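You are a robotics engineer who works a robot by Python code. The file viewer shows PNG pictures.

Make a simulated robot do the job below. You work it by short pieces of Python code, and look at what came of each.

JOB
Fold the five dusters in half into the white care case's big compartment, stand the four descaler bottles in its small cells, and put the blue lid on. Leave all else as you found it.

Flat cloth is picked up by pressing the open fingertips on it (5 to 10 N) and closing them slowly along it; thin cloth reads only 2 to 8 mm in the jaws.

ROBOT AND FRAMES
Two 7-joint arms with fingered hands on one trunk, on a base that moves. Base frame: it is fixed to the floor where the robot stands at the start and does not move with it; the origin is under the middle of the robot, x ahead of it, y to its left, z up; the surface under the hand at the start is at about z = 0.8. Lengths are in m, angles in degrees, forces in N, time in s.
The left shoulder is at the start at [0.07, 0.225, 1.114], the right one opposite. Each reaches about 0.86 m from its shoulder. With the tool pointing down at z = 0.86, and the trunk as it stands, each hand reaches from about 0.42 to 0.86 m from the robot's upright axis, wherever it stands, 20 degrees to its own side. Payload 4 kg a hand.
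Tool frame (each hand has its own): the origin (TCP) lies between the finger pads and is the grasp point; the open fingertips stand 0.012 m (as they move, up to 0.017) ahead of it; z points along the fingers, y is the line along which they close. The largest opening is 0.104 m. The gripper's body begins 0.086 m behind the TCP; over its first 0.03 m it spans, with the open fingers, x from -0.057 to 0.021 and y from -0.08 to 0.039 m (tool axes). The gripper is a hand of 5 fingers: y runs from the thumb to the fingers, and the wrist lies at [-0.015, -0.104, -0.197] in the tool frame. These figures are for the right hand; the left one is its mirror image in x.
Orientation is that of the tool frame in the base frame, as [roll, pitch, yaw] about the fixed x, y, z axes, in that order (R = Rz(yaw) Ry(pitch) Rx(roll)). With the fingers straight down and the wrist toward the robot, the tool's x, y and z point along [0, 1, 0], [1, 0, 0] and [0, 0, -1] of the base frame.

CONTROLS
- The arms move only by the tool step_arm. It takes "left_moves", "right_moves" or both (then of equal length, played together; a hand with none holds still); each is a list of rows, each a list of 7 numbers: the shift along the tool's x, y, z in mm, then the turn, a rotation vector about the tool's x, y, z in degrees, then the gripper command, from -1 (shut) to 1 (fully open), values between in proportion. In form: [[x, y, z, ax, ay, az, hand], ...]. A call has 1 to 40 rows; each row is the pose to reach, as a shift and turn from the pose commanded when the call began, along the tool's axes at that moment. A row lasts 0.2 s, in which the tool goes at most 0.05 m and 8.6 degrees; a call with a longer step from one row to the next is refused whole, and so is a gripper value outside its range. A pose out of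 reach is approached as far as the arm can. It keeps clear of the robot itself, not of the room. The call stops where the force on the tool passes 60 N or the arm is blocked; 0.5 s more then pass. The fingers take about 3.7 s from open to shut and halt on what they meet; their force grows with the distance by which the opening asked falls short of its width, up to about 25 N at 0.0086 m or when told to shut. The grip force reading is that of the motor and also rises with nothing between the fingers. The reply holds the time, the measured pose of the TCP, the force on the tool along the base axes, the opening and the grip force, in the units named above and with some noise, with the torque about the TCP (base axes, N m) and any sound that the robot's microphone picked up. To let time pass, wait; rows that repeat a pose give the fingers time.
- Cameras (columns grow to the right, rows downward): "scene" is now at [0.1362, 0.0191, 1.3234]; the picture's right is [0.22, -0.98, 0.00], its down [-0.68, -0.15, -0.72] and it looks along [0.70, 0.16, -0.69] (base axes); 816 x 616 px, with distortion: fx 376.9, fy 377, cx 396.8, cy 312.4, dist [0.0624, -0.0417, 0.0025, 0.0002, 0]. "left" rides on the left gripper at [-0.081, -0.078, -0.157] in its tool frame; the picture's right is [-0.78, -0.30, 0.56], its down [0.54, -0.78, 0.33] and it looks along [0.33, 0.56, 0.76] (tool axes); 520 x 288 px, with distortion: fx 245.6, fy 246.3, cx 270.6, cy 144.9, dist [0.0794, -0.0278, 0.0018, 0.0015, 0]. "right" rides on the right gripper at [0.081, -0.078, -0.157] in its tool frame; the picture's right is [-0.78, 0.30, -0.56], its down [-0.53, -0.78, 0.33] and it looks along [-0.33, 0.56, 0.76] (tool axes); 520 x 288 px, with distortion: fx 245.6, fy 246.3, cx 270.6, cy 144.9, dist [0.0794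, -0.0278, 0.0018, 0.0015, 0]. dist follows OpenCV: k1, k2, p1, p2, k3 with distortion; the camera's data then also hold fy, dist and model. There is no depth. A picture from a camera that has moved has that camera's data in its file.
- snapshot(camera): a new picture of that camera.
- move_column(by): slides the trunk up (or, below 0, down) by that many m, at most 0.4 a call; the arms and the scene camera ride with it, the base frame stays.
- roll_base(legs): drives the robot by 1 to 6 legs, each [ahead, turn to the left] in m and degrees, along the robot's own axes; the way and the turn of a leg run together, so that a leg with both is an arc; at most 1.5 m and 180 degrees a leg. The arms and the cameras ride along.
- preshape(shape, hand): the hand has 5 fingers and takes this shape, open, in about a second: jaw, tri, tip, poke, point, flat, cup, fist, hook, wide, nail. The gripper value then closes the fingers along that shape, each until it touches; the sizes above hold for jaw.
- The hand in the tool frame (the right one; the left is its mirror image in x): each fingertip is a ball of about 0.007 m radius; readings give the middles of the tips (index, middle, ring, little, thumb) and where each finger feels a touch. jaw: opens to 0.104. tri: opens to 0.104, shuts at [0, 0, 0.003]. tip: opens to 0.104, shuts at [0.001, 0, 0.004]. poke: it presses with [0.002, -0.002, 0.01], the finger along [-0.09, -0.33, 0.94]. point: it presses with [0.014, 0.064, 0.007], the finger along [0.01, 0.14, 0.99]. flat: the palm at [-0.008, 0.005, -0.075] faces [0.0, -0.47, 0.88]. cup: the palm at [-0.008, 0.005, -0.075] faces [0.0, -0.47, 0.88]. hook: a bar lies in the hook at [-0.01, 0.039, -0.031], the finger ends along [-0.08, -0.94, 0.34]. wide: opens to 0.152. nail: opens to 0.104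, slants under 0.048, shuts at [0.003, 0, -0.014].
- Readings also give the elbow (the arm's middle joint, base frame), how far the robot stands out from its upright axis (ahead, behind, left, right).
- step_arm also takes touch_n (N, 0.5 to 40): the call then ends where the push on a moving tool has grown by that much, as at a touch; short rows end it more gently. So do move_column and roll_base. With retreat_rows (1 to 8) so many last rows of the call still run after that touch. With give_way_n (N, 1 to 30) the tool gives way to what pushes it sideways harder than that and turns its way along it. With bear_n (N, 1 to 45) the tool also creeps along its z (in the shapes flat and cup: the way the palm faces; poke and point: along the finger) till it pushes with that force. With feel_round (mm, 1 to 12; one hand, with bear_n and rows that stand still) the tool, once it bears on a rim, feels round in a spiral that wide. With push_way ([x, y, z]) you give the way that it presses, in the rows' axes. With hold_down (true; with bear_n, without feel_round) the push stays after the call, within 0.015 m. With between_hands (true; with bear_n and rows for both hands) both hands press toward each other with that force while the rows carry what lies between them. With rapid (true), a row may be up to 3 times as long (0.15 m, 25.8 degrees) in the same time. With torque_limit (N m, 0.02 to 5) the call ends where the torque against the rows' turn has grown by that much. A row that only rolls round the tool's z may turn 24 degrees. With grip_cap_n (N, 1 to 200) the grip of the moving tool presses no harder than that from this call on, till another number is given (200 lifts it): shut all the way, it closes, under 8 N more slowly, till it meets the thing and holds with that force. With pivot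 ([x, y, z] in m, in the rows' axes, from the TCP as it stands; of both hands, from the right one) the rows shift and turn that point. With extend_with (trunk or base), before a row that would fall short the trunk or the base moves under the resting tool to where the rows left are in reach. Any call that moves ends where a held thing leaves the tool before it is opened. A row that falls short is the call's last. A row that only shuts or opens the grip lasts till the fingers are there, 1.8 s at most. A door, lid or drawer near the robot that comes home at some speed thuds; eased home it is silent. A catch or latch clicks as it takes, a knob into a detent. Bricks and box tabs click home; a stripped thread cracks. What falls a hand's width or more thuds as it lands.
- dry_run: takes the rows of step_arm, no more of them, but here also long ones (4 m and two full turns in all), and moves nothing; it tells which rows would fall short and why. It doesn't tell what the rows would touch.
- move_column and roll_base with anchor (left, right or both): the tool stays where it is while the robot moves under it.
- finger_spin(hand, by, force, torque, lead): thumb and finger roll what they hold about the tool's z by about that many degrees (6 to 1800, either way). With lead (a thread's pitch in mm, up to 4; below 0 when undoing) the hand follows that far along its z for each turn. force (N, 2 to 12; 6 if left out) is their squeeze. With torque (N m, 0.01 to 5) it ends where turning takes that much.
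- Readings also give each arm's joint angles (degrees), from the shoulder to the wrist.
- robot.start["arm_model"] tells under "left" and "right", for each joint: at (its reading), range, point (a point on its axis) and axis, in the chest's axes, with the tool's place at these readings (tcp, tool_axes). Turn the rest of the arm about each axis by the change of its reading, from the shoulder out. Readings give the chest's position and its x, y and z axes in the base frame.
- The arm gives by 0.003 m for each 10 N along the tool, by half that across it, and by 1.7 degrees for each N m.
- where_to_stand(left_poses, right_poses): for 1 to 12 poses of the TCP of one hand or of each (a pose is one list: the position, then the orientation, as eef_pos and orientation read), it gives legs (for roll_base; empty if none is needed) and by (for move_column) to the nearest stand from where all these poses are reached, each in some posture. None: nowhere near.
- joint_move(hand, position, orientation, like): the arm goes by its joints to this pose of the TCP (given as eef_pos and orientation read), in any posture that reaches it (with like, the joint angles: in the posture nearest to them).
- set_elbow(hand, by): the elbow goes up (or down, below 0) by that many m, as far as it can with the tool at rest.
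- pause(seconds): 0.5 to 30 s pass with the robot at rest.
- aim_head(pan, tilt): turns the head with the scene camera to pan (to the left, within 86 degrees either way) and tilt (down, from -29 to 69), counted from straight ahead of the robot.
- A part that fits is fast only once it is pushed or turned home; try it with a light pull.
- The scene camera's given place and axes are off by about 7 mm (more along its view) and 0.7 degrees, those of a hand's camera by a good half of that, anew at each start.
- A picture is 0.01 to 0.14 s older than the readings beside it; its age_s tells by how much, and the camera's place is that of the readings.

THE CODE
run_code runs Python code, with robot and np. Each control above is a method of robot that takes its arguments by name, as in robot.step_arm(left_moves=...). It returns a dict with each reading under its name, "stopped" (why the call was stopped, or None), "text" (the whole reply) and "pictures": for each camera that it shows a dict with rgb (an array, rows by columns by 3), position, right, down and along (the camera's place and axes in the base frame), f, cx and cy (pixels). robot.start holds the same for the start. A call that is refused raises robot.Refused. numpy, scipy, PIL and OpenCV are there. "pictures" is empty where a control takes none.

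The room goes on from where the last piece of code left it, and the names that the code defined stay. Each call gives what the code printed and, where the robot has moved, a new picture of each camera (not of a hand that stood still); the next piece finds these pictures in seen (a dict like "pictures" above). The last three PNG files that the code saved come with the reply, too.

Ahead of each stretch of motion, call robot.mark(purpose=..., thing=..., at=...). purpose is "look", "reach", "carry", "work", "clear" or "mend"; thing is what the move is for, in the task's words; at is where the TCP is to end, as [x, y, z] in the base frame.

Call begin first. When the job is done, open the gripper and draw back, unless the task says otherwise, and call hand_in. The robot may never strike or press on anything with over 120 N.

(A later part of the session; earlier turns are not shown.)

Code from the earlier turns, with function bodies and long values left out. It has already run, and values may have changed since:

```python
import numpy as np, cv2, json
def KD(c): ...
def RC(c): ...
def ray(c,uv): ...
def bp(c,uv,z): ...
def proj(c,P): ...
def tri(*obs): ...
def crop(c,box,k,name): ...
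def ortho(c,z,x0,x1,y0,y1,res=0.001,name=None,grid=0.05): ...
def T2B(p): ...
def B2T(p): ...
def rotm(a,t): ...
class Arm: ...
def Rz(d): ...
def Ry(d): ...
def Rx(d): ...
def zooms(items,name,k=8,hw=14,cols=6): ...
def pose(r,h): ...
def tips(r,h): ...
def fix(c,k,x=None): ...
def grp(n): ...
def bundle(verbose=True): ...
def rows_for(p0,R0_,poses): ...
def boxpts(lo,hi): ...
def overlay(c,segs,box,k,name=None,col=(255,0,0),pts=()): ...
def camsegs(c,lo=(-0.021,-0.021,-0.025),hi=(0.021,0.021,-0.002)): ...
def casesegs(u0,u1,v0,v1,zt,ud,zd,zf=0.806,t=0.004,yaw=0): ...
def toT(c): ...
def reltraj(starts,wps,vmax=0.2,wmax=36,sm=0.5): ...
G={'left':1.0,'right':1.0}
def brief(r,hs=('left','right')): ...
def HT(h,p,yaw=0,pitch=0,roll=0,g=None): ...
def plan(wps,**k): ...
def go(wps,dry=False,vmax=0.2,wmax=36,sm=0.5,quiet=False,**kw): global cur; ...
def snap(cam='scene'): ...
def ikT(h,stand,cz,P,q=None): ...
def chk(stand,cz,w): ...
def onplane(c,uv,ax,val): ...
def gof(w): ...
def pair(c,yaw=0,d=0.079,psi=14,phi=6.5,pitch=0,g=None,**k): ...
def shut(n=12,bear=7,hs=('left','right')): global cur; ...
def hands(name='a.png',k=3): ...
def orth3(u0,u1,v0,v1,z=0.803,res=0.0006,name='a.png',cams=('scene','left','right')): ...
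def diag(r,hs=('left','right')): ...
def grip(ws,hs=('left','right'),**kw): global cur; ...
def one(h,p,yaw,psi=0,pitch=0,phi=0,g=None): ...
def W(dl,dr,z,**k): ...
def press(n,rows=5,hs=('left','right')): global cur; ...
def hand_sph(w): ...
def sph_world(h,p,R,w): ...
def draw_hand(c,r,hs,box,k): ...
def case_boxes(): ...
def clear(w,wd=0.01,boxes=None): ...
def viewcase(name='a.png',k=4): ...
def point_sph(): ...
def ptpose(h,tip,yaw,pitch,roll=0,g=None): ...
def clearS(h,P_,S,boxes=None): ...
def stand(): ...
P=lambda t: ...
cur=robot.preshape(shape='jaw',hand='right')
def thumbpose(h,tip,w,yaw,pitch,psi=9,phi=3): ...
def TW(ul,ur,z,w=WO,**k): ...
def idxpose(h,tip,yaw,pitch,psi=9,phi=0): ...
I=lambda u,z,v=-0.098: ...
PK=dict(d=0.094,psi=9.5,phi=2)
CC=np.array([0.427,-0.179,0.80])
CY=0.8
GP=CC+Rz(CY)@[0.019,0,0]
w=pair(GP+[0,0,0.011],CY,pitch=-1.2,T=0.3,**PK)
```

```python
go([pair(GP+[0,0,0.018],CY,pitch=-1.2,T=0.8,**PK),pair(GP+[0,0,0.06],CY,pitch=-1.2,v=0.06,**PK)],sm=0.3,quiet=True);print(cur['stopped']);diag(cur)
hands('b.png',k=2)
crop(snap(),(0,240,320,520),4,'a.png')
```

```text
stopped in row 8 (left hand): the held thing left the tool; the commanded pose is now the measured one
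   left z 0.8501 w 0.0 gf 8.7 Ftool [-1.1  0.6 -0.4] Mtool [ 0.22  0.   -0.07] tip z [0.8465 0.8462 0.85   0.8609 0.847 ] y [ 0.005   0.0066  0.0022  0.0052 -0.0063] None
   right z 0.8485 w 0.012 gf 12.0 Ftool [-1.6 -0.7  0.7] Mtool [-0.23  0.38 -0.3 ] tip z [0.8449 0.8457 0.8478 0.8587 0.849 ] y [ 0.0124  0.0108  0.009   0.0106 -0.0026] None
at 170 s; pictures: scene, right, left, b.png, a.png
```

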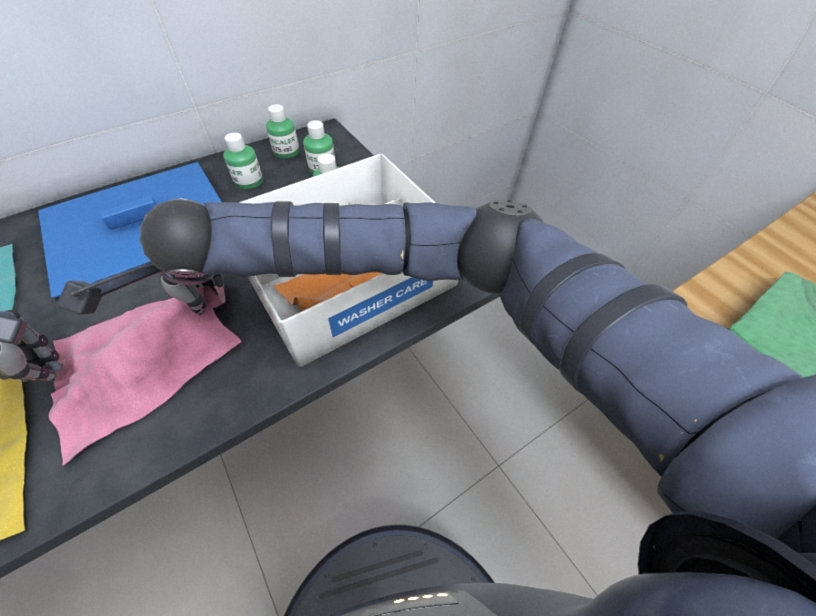

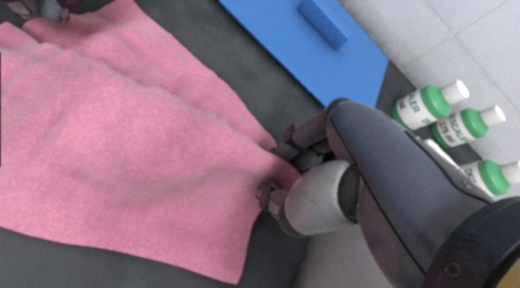

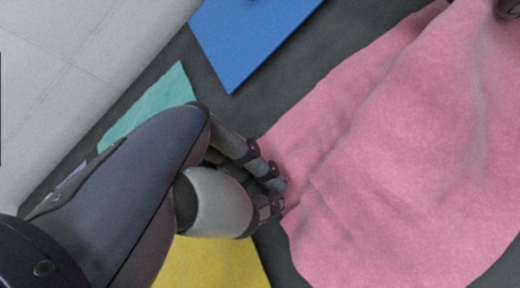

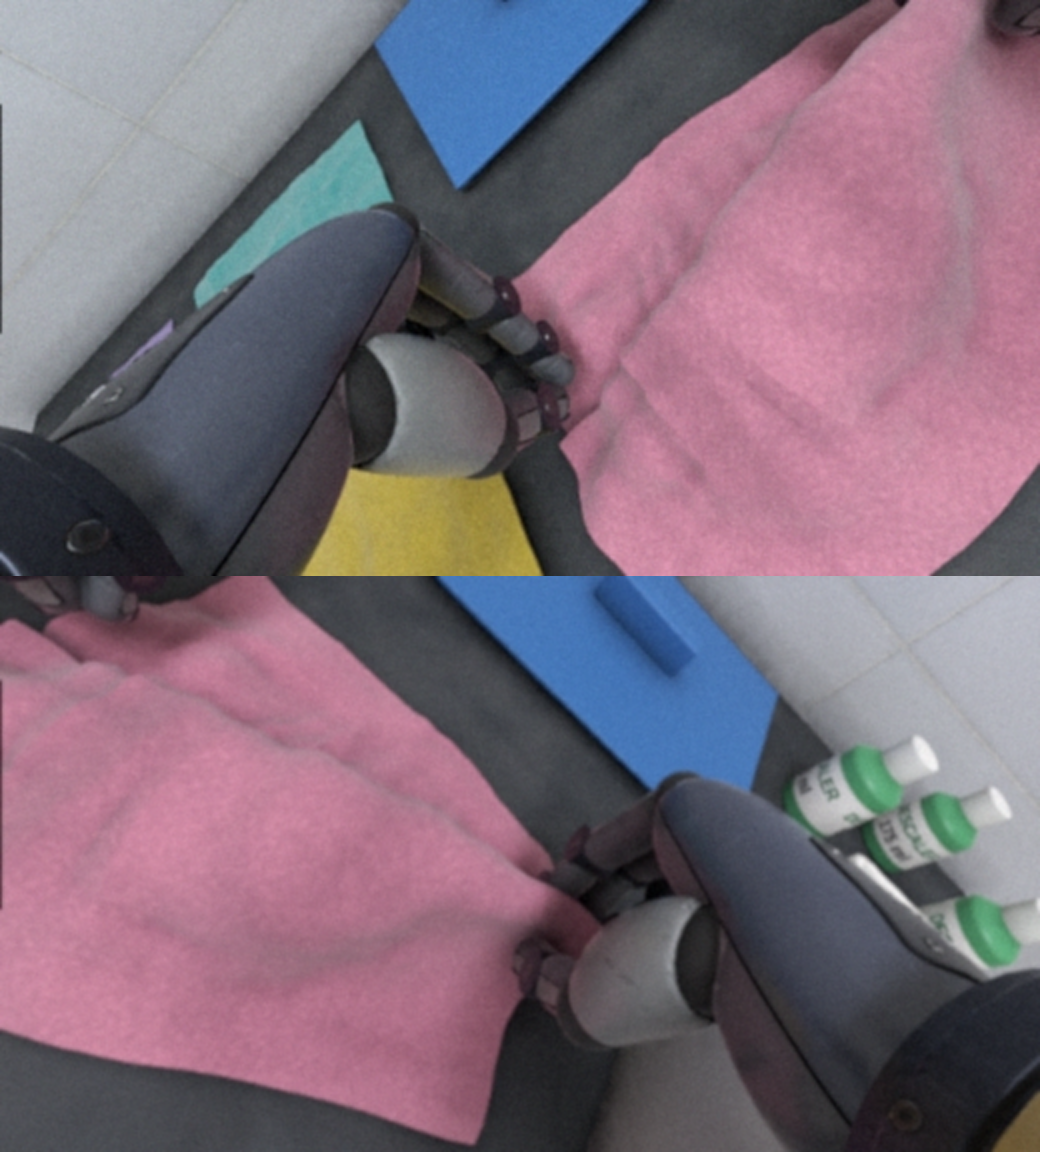

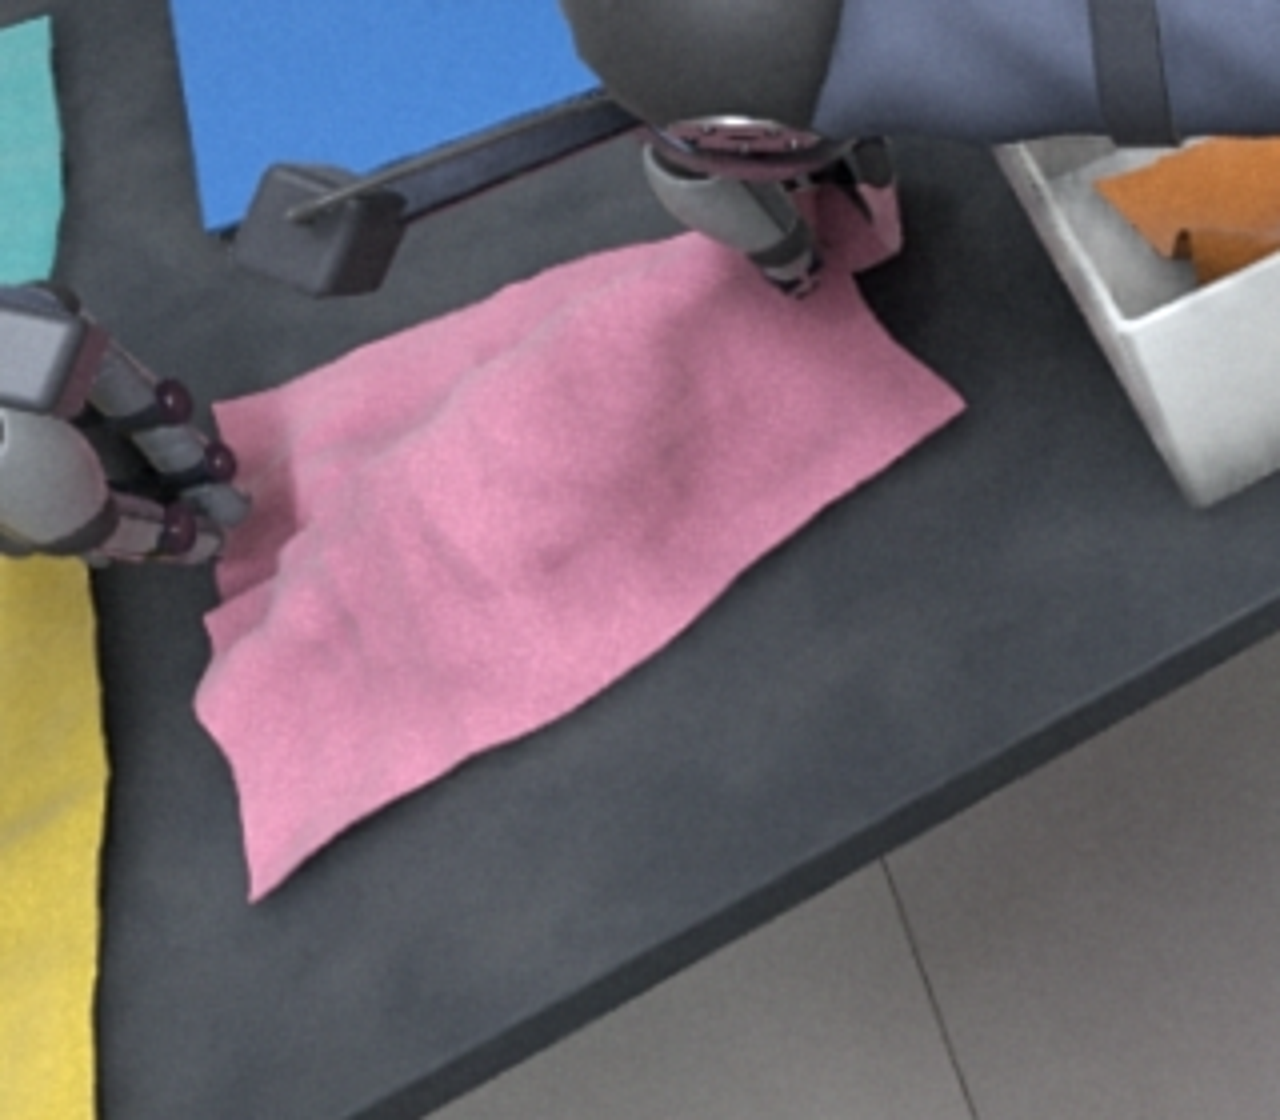

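```python
orth3(0.30,0.58,-0.34,-0.02,res=0.0005)
brief(cur)
```

```text
t 170.0 stopped stopped in row 8 (left hand): the held thing left the tool; the commanded pose is now the measured one base [-0.113 -0.275] -18.1 chest 1.1159
  left [ 0.4438 -0.0836  0.8501] rpy(T) [-1.6 -0.9 -8.7] F [ 0.4 -1.1  0.4] w 0.0 gf 8.7 q [75.7, 83.9, -89.3, 125.6, 47.2, -58.2, 65.1] elb [0.17 0.21 1.1 ]
  right [ 0.4465 -0.2734  0.8485] rpy(T) [ 1.9 -0.6 10.2] F [-0.4 -1.7 -0.8] w 0.012 gf 12.0 q [73.3, -1.7, -82.9, 82.0, 42.4, -71.6, 57.8] elb [ 0.19 -0.58  1.02]
   left joints allow a turn about the tool's z of: [220.0, -110.0] | right joints allow a turn about the tool's z of: [50.0, -100.0] | stopped in row 8 (left hand): the held thing left the tool; the commanded pose is now the measured one
at 170 s; pictures: a.png
```

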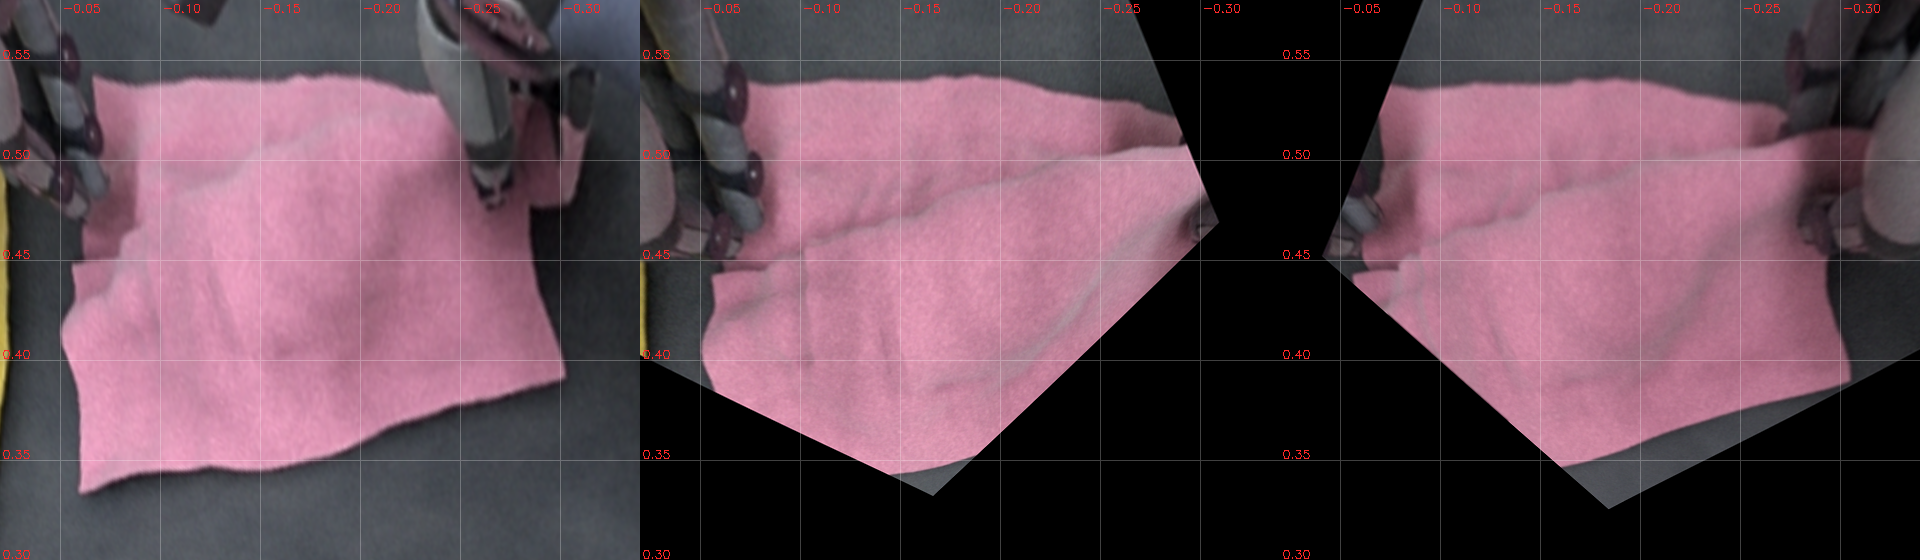

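```python
robot.mark(purpose="mend",thing="pink duster",at=list(T2B([0.434,-0.085,0.811])))
pr_=pair(GP+[0,0,0.03],CY,pitch=-1.2,**PK)['right']
TL=lambda u,z,**k:dict(left=thumbpose('left',[u,-0.083,z],0.104,CY,-7,psi=10,phi=2),**k)
print(clear({**TL(0.37,0.81),'right':pr_}),clear({**TL(0.32,0.81),'right':pr_}))
go([dict(TL(0.37,0.84,T=3.4),right=pr_),TL(0.368,0.811,v=0.06)],sm=0.3,quiet=True);print(cur['stopped']);diag(cur)
go([TL(0.368,0.809,T=0.6),TL(0.318,0.809,v=0.05)],sm=0.3,bear_n=4,quiet=True);print(cur['stopped']);diag(cur)
go([TL(0.32,0.826),dict(left=pair([0.43,-0.179,0.83],CY,pitch=-0.3,g=1,**PK)['left'])],vmax=0.1,sm=0.3,quiet=True)
orth3(0.26,0.58,-0.34,-0.02,res=0.0005)
```

```text
{'near': 67, 'far': 62, 'R': 311, 'L': 23, 'div': 34, 'floor': 44, 'hands': 30} {'near': 67, 'far': 62, 'R': 311, 'L': 23, 'div': 34, 'floor': 44, 'hands': 63}
None
   left z 0.8213 w 0.0964 gf 0.0 Ftool [ 0.6 -0.6 -0.2] Mtool [-0.1  -0.33 -0.12] tip z [0.8241 0.8245 0.8266 0.8467 0.8136] y [ 0.0555  0.0588  0.0589  0.0563 -0.0589] None
   right z 0.8303 w 0.0064 gf 12.1 Ftool [-0.4  0.8 -1.8] Mtool [ 0.12  0.14 -0.21] tip z [0.8261 0.8271 0.8292 0.8411 0.8294] y [ 0.0115  0.0104  0.0058  0.0093 -0.0022] None
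None
   left z 0.8177 w 0.092 gf 0.0 Ftool [ 3.   6.9 -9.4] Mtool [0.49 0.1  0.11] tip z [0.8204 0.821  0.8233 0.8436 0.808 ] y [ 0.0555  0.0588  0.0589  0.0563 -0.0459] None
   right z 0.8301 w 0.006 gf 12.6 Ftool [-0.1  0.4 -1.6] Mtool [ 0.07  0.12 -0.19] tip z [0.8268 0.8272 0.829  0.8413 0.8283] y [ 0.0109  0.0096  0.0058  0.008  -0.0017] None
at 181 s; pictures: scene, right, left, a.png
```

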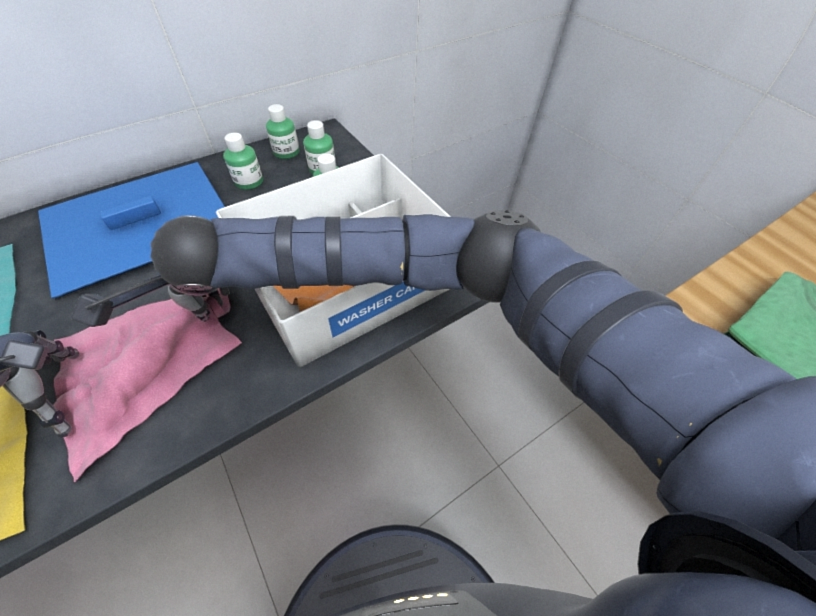

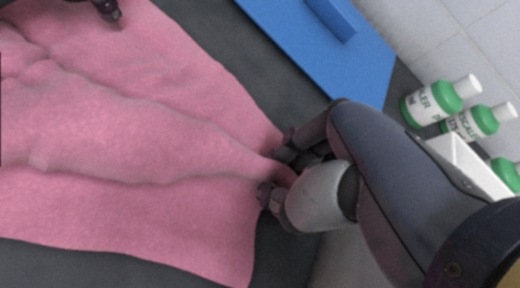

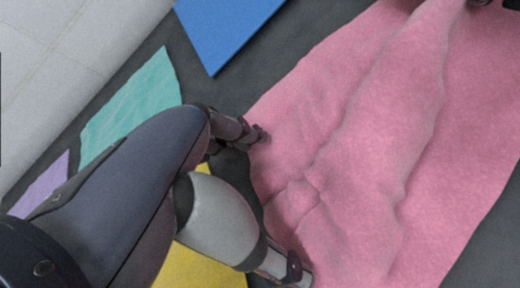

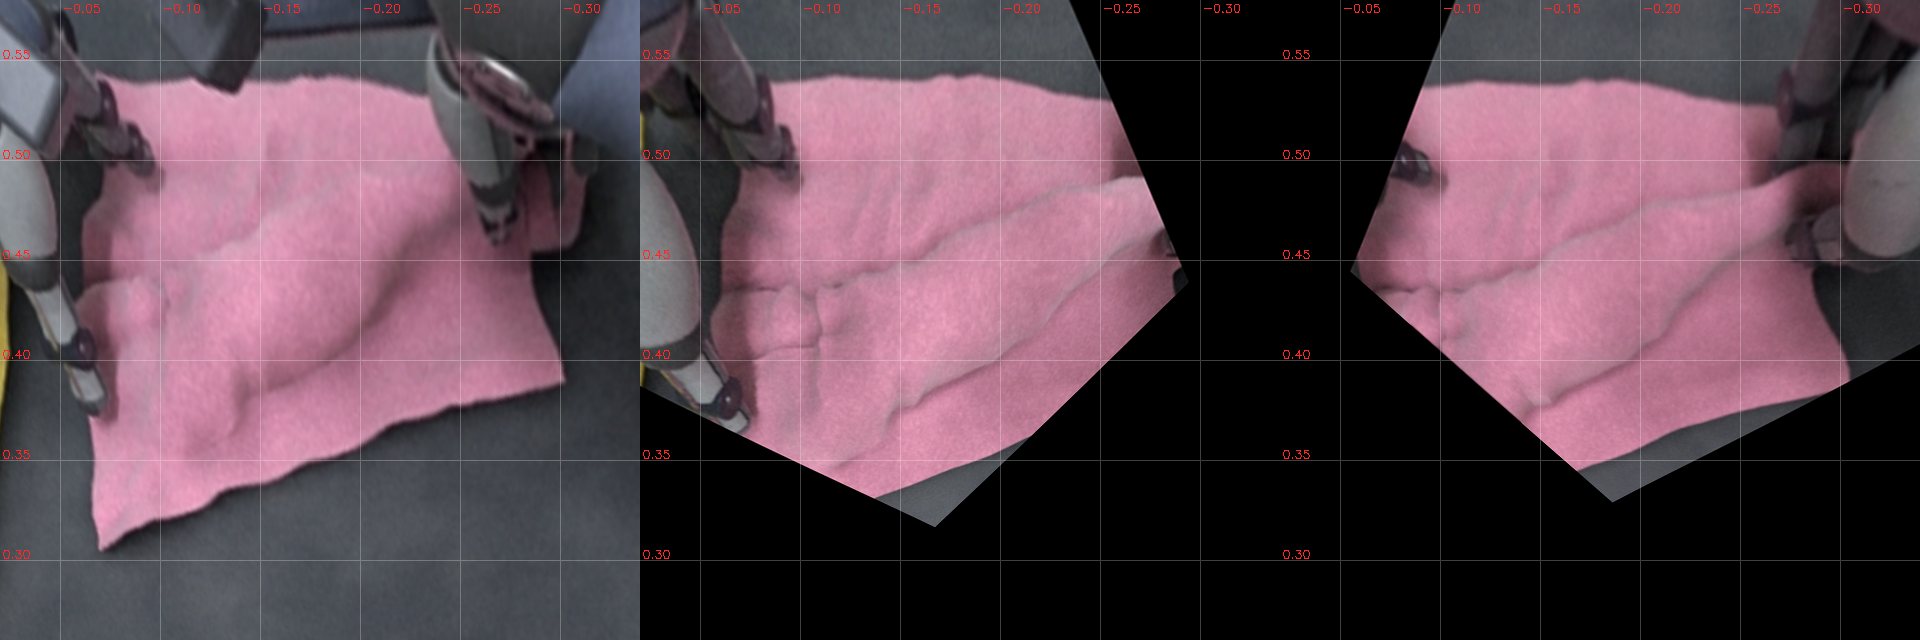

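```python
LP=lambda z,pit=-0.2,**k:dict(left=one('left',[0.445,-0.095,z],CY,13,pit,2,1),**k)
print(clear({**LP(0.811),'right':pose(cur,'right')}))
go([LP(0.818)],sm=0.3,vmax=0.08,quiet=True,grip_cap_n=200)
go([LP(0.811,T=0.3),LP(0.811,T=1.2)],sm=0.2,bear_n=7,quiet=True);print(cur['stopped']);diag(cur)
grip([0.098,0.092,0.086,0.08,0.074],hs=['left'])
hands('b.png',k=2)
orth3(0.26,0.58,-0.34,-0.02,res=0.0005)
```

```text
{'near': 67, 'far': 62, 'R': 311, 'L': 23, 'div': 34, 'floor': 44, 'hands': 18}
None
   left z 0.8110 w 0.0984 gf 0.0 Ftool [ 1.3  0.1 -7. ] Mtool [-0.25  0.01 -0.13] tip z [0.8082 0.8071 0.8101 0.8304 0.8093] y [ 0.0555  0.0582  0.0589  0.0563 -0.0602] None
   right z 0.8305 w 0.006 gf 11.6 Ftool [-0.7  0.7 -1.3] Mtool [ 0.08  0.1  -0.25] tip z [0.8272 0.8276 0.8294 0.8417 0.8287] y [ 0.0109  0.0096  0.0058  0.008  -0.0017] None
188.0 None
   left z 0.8113 w 0.0332 gf 7.3 Ftool [-0.8  4.1 -6.8] Mtool [-0.28 -0.06 -0.13] tip z [0.8103 0.8083 0.8104 0.8227 0.8144] y [ 0.0158  0.0286  0.0324  0.0344 -0.0013] None
at 189 s; pictures: scene, left, b.png, a.png
```

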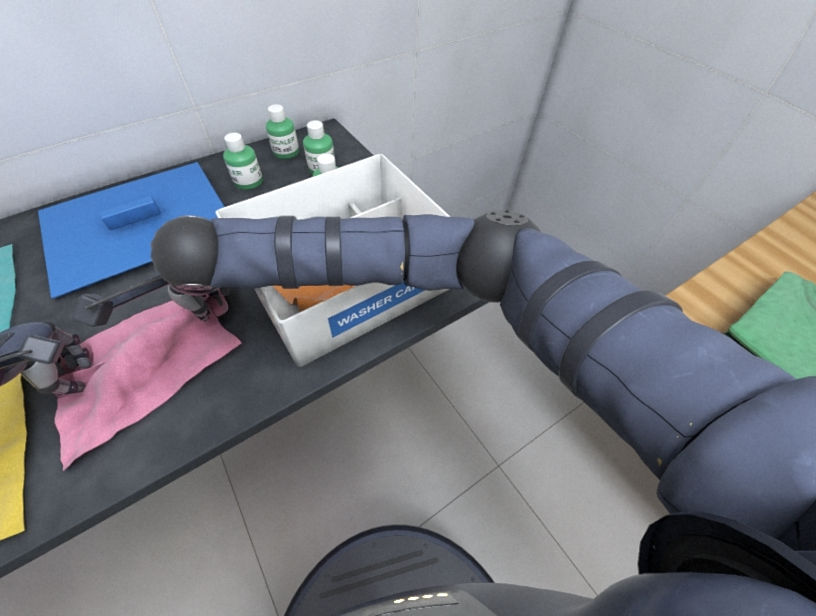

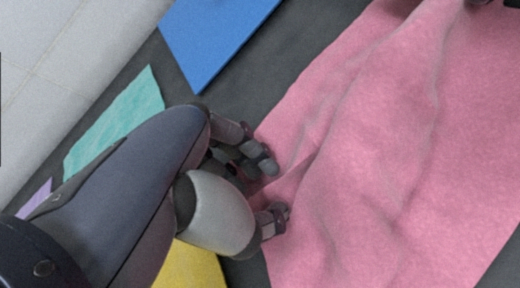

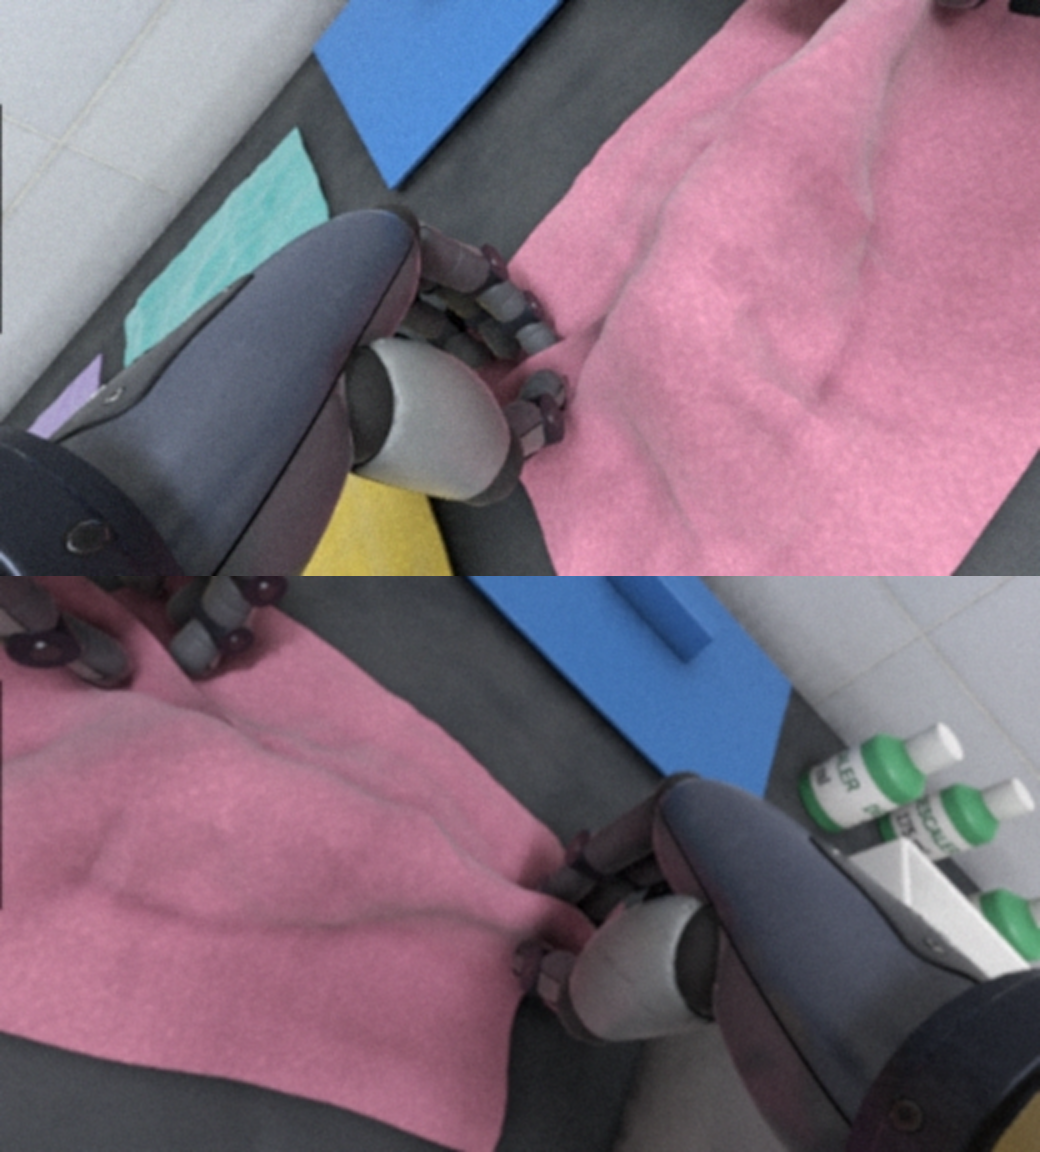

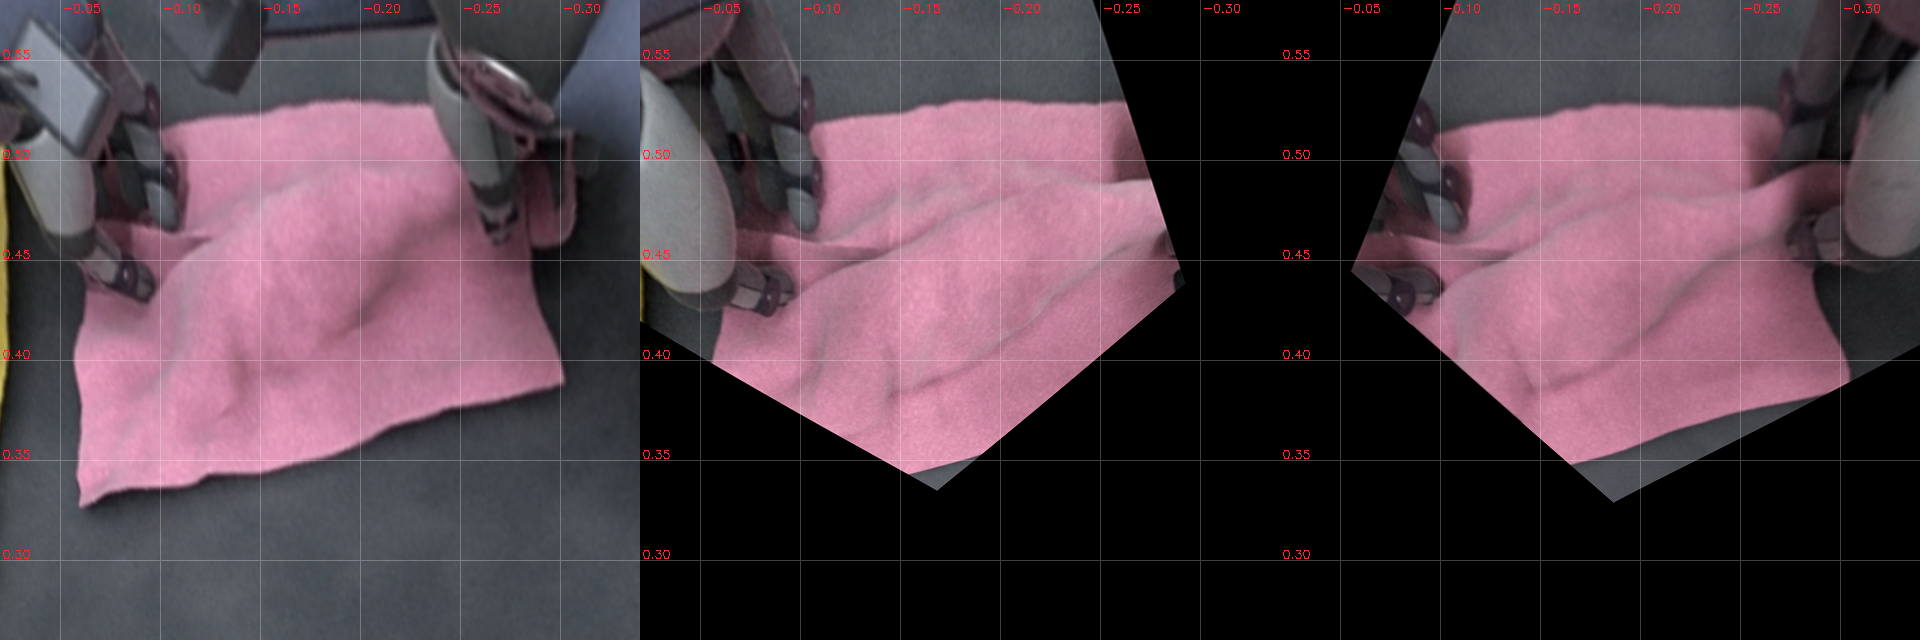

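```python
G['left']=gof(0.04)
I=lambda u,z,v=-0.103,**k:dict(left=idxpose('left',[u,v,z],CY,8,psi=12),**k)
print(clear({**I(0.49,0.81),'right':pose(cur,'right')},0.1))
go([dict(left=one('left',[0.445,-0.093,0.826],CY,13,2,2,gof(0.055)),T=0.8),I(0.492,0.824,T=1.8),I(0.492,0.811,v=0.05)],sm=0.3,quiet=True);print(cur['stopped']);diag(cur)
go([I(0.492,0.81,T=0.6),I(0.545,0.81,-0.102,v=0.05) if False else dict(I(0.545,0.81,-0.102),v=0.05)],sm=0.3,bear_n=4,quiet=True);print(cur['stopped']);diag(cur,['left'])
go([I(0.543,0.835),dict(left=one('left',[0.455,-0.093,0.835],CY,13,-1,2,1))],vmax=0.1,sm=0.3,quiet=True)
orth3(0.28,0.60,-0.34,-0.02,res=0.0005)
```

```text
{'near': 67, 'far': 50, 'R': 310, 'L': 22, 'div': 36, 'floor': 50, 'hands': 17}
None
   left z 0.8204 w 0.104 gf 0.1 Ftool [-2.9 -0.7 -2.4] Mtool [-0.42 -0.18  0.16] tip z [0.809  0.808  0.8117 0.8294 0.827 ] y [ 0.0593  0.0601  0.0598  0.0552 -0.0591] None
   right z 0.8302 w 0.006 gf 11.6 Ftool [-0.8  0.1 -0.9] Mtool [-0.03  0.09 -0.26] tip z [0.8269 0.8273 0.8291 0.8414 0.8284] y [ 0.0109  0.0096  0.0058  0.008  -0.0017] None
None
   left z 0.8194 w 0.104 gf 0.0 Ftool [-2.  -5.9 -5.3] Mtool [-0.62  0.03 -0.13] tip z [0.8086 0.8079 0.8114 0.8291 0.8254] y [ 0.0593  0.0633  0.0601  0.0552 -0.0591] None
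at 197 s; pictures: scene, left, a.png
```

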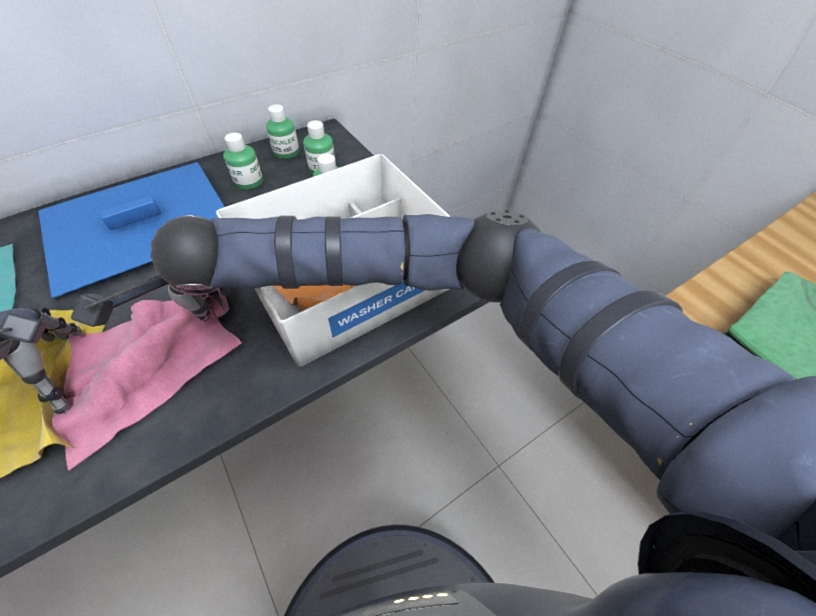

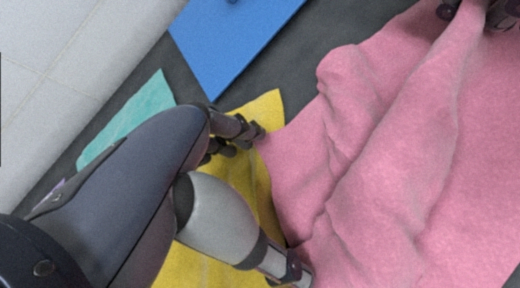

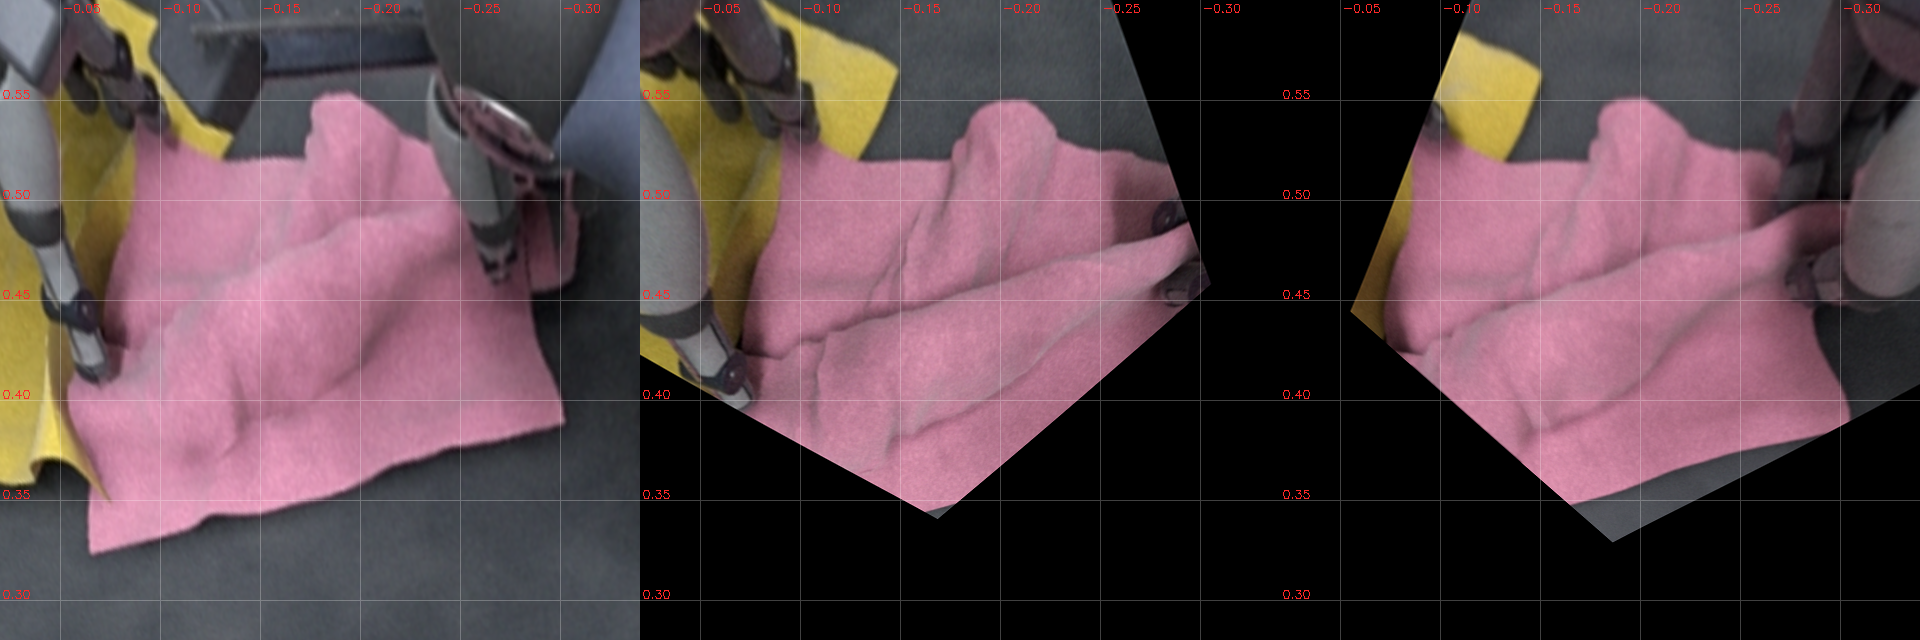

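```python
robot.mark(purpose="look",thing="yellow duster",at=list(cur['left_eef_pos']))
cur=robot.aim_head(pan=30,tilt=54)
ortho(toT(snap()),0.803,0.22,0.72,-0.36,0.30,0.0005,'a.png')
brief(cur)
```

```text
t 198.8 stopped None base [-0.113 -0.275] -18.1 chest 1.1159
  left [ 0.4557 -0.0935  0.8319] rpy(T) [ -1.7  -0.2 -11.8] F [-0.9 -0.3 -0.3] w 0.104 gf 0.1 q [64.2, 80.7, -79.2, 121.6, 47.2, -56.1, 60.9] elb [0.19 0.2  1.09]
  right [ 0.4474 -0.2728  0.8301] rpy(T) [ 1.9 -1.  10.2] F [ 0.4 -1.3  0.2] w 0.006 gf 12.5 q [71.5, -1.7, -84.0, 81.2, 40.2, -69.9, 58.2] elb [ 0.19 -0.58  1.01]
at 199 s; pictures: scene, a.png
```

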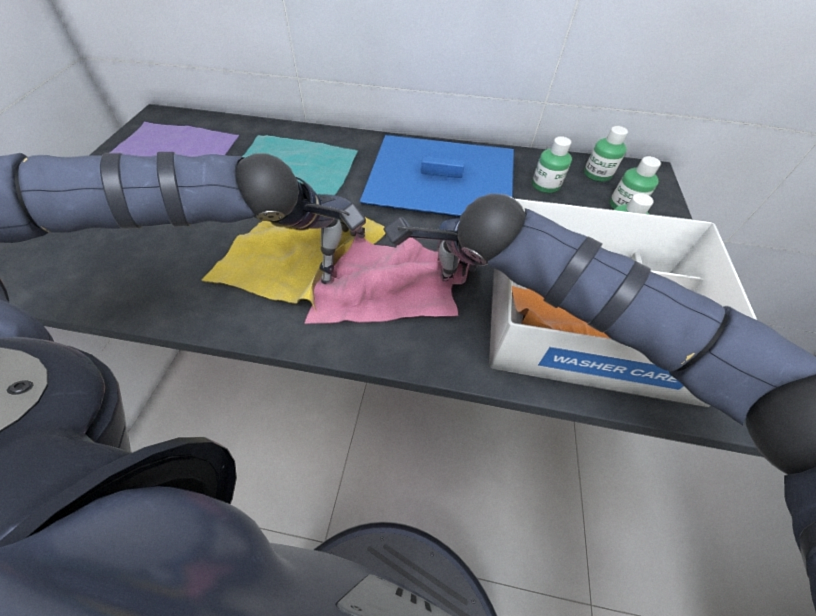

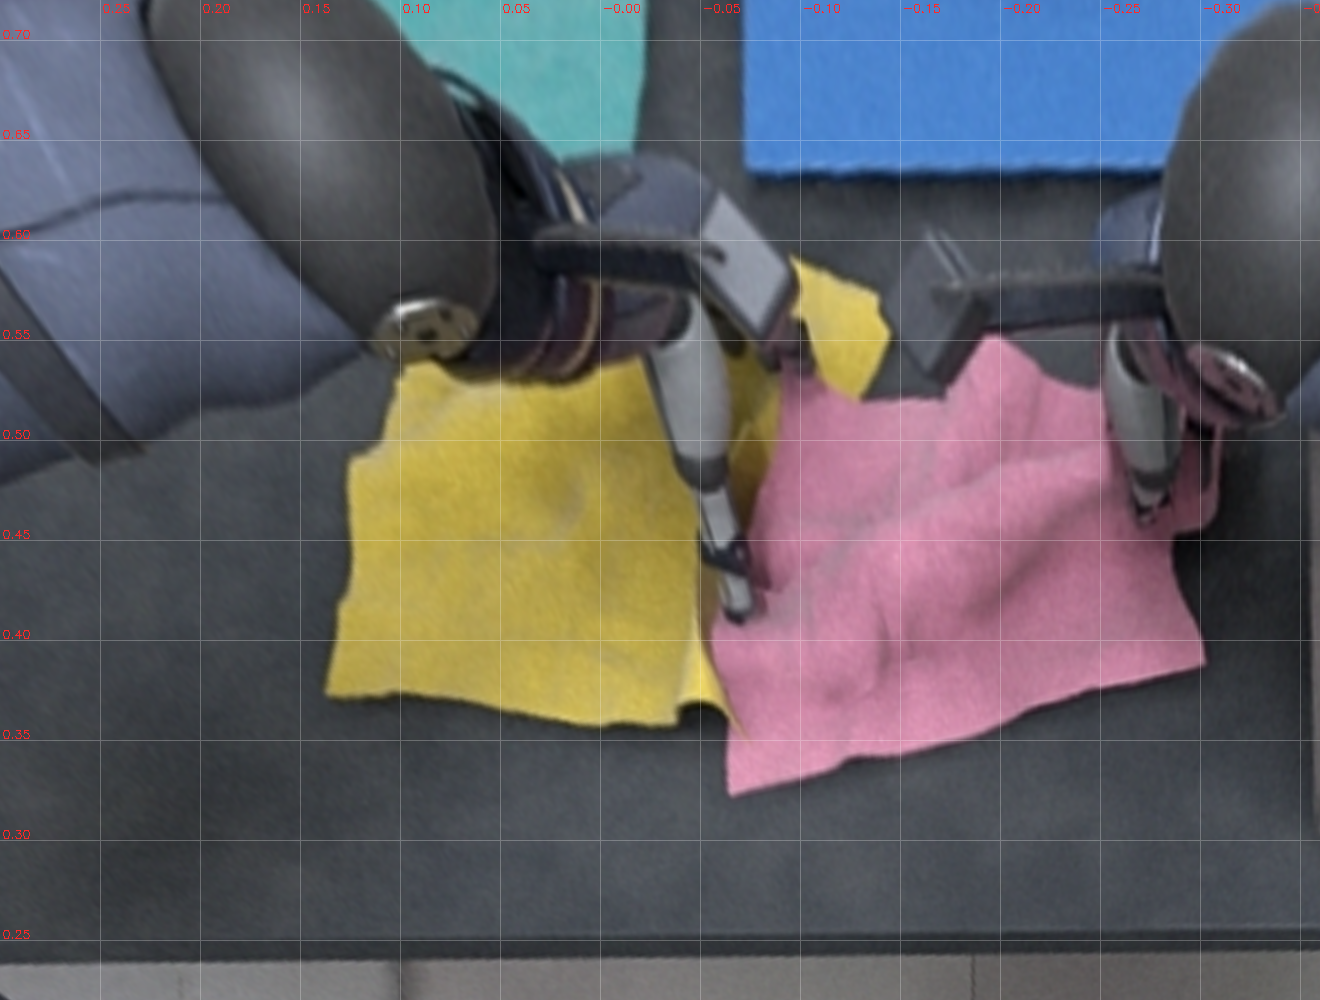

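```python
def FL(uv,z,spd=None,T=None,yaw=0,h='left',psi=0):
    w={h:idxpose(h,[uv[0],uv[1],z],yaw,8,psi=psi)}
    if spd:w['v']=spd
    if T:w['T']=T
    return w
robot.mark(purpose="mend",thing="yellow duster",at=list(FL((0.39,0.21),0.81)['left'][0]))
go([dict(left=one('left',[0.44,-0.07,0.865],CY,10,2,0,1)),FL((0.44,0.085),0.84),FL((0.438,0.088),0.812,spd=0.06)],vmax=0.18,sm=0.4,quiet=True);print(B2T(tips(cur,'left'))[:2])
go([FL((0.438,0.088),0.81,T=0.6),FL((0.385,0.205),0.81,spd=0.07)],sm=0.3,bear_n=4,quiet=True);print(cur['stopped']);diag(cur,['left'])
go([FL((0.385,0.203),0.85),dict(left=one('left',[0.45,-0.04,0.90],CY,10,0,0,1))],vmax=0.18,sm=0.4,quiet=True)
ortho(toT(snap()),0.803,0.22,0.72,-0.36,0.30,0.0005,'a.png')
orth3(0.28,0.60,-0.34,-0.02,res=0.0005,name='b.png')
```

```text
[[0.4388 0.0877 0.8117]
 [0.4382 0.1047 0.8106]]
None
   left z 0.8199 w 0.104 gf 0.0 Ftool [-3.8  0.1 -3.5] Mtool [-0.31  0.09  0.11] tip z [0.8087 0.8077 0.8125 0.8308 0.8261] y [ 0.0593  0.0603  0.0601  0.0552 -0.0591] None
at 207 s; pictures: scene, left, a.png, b.png
```

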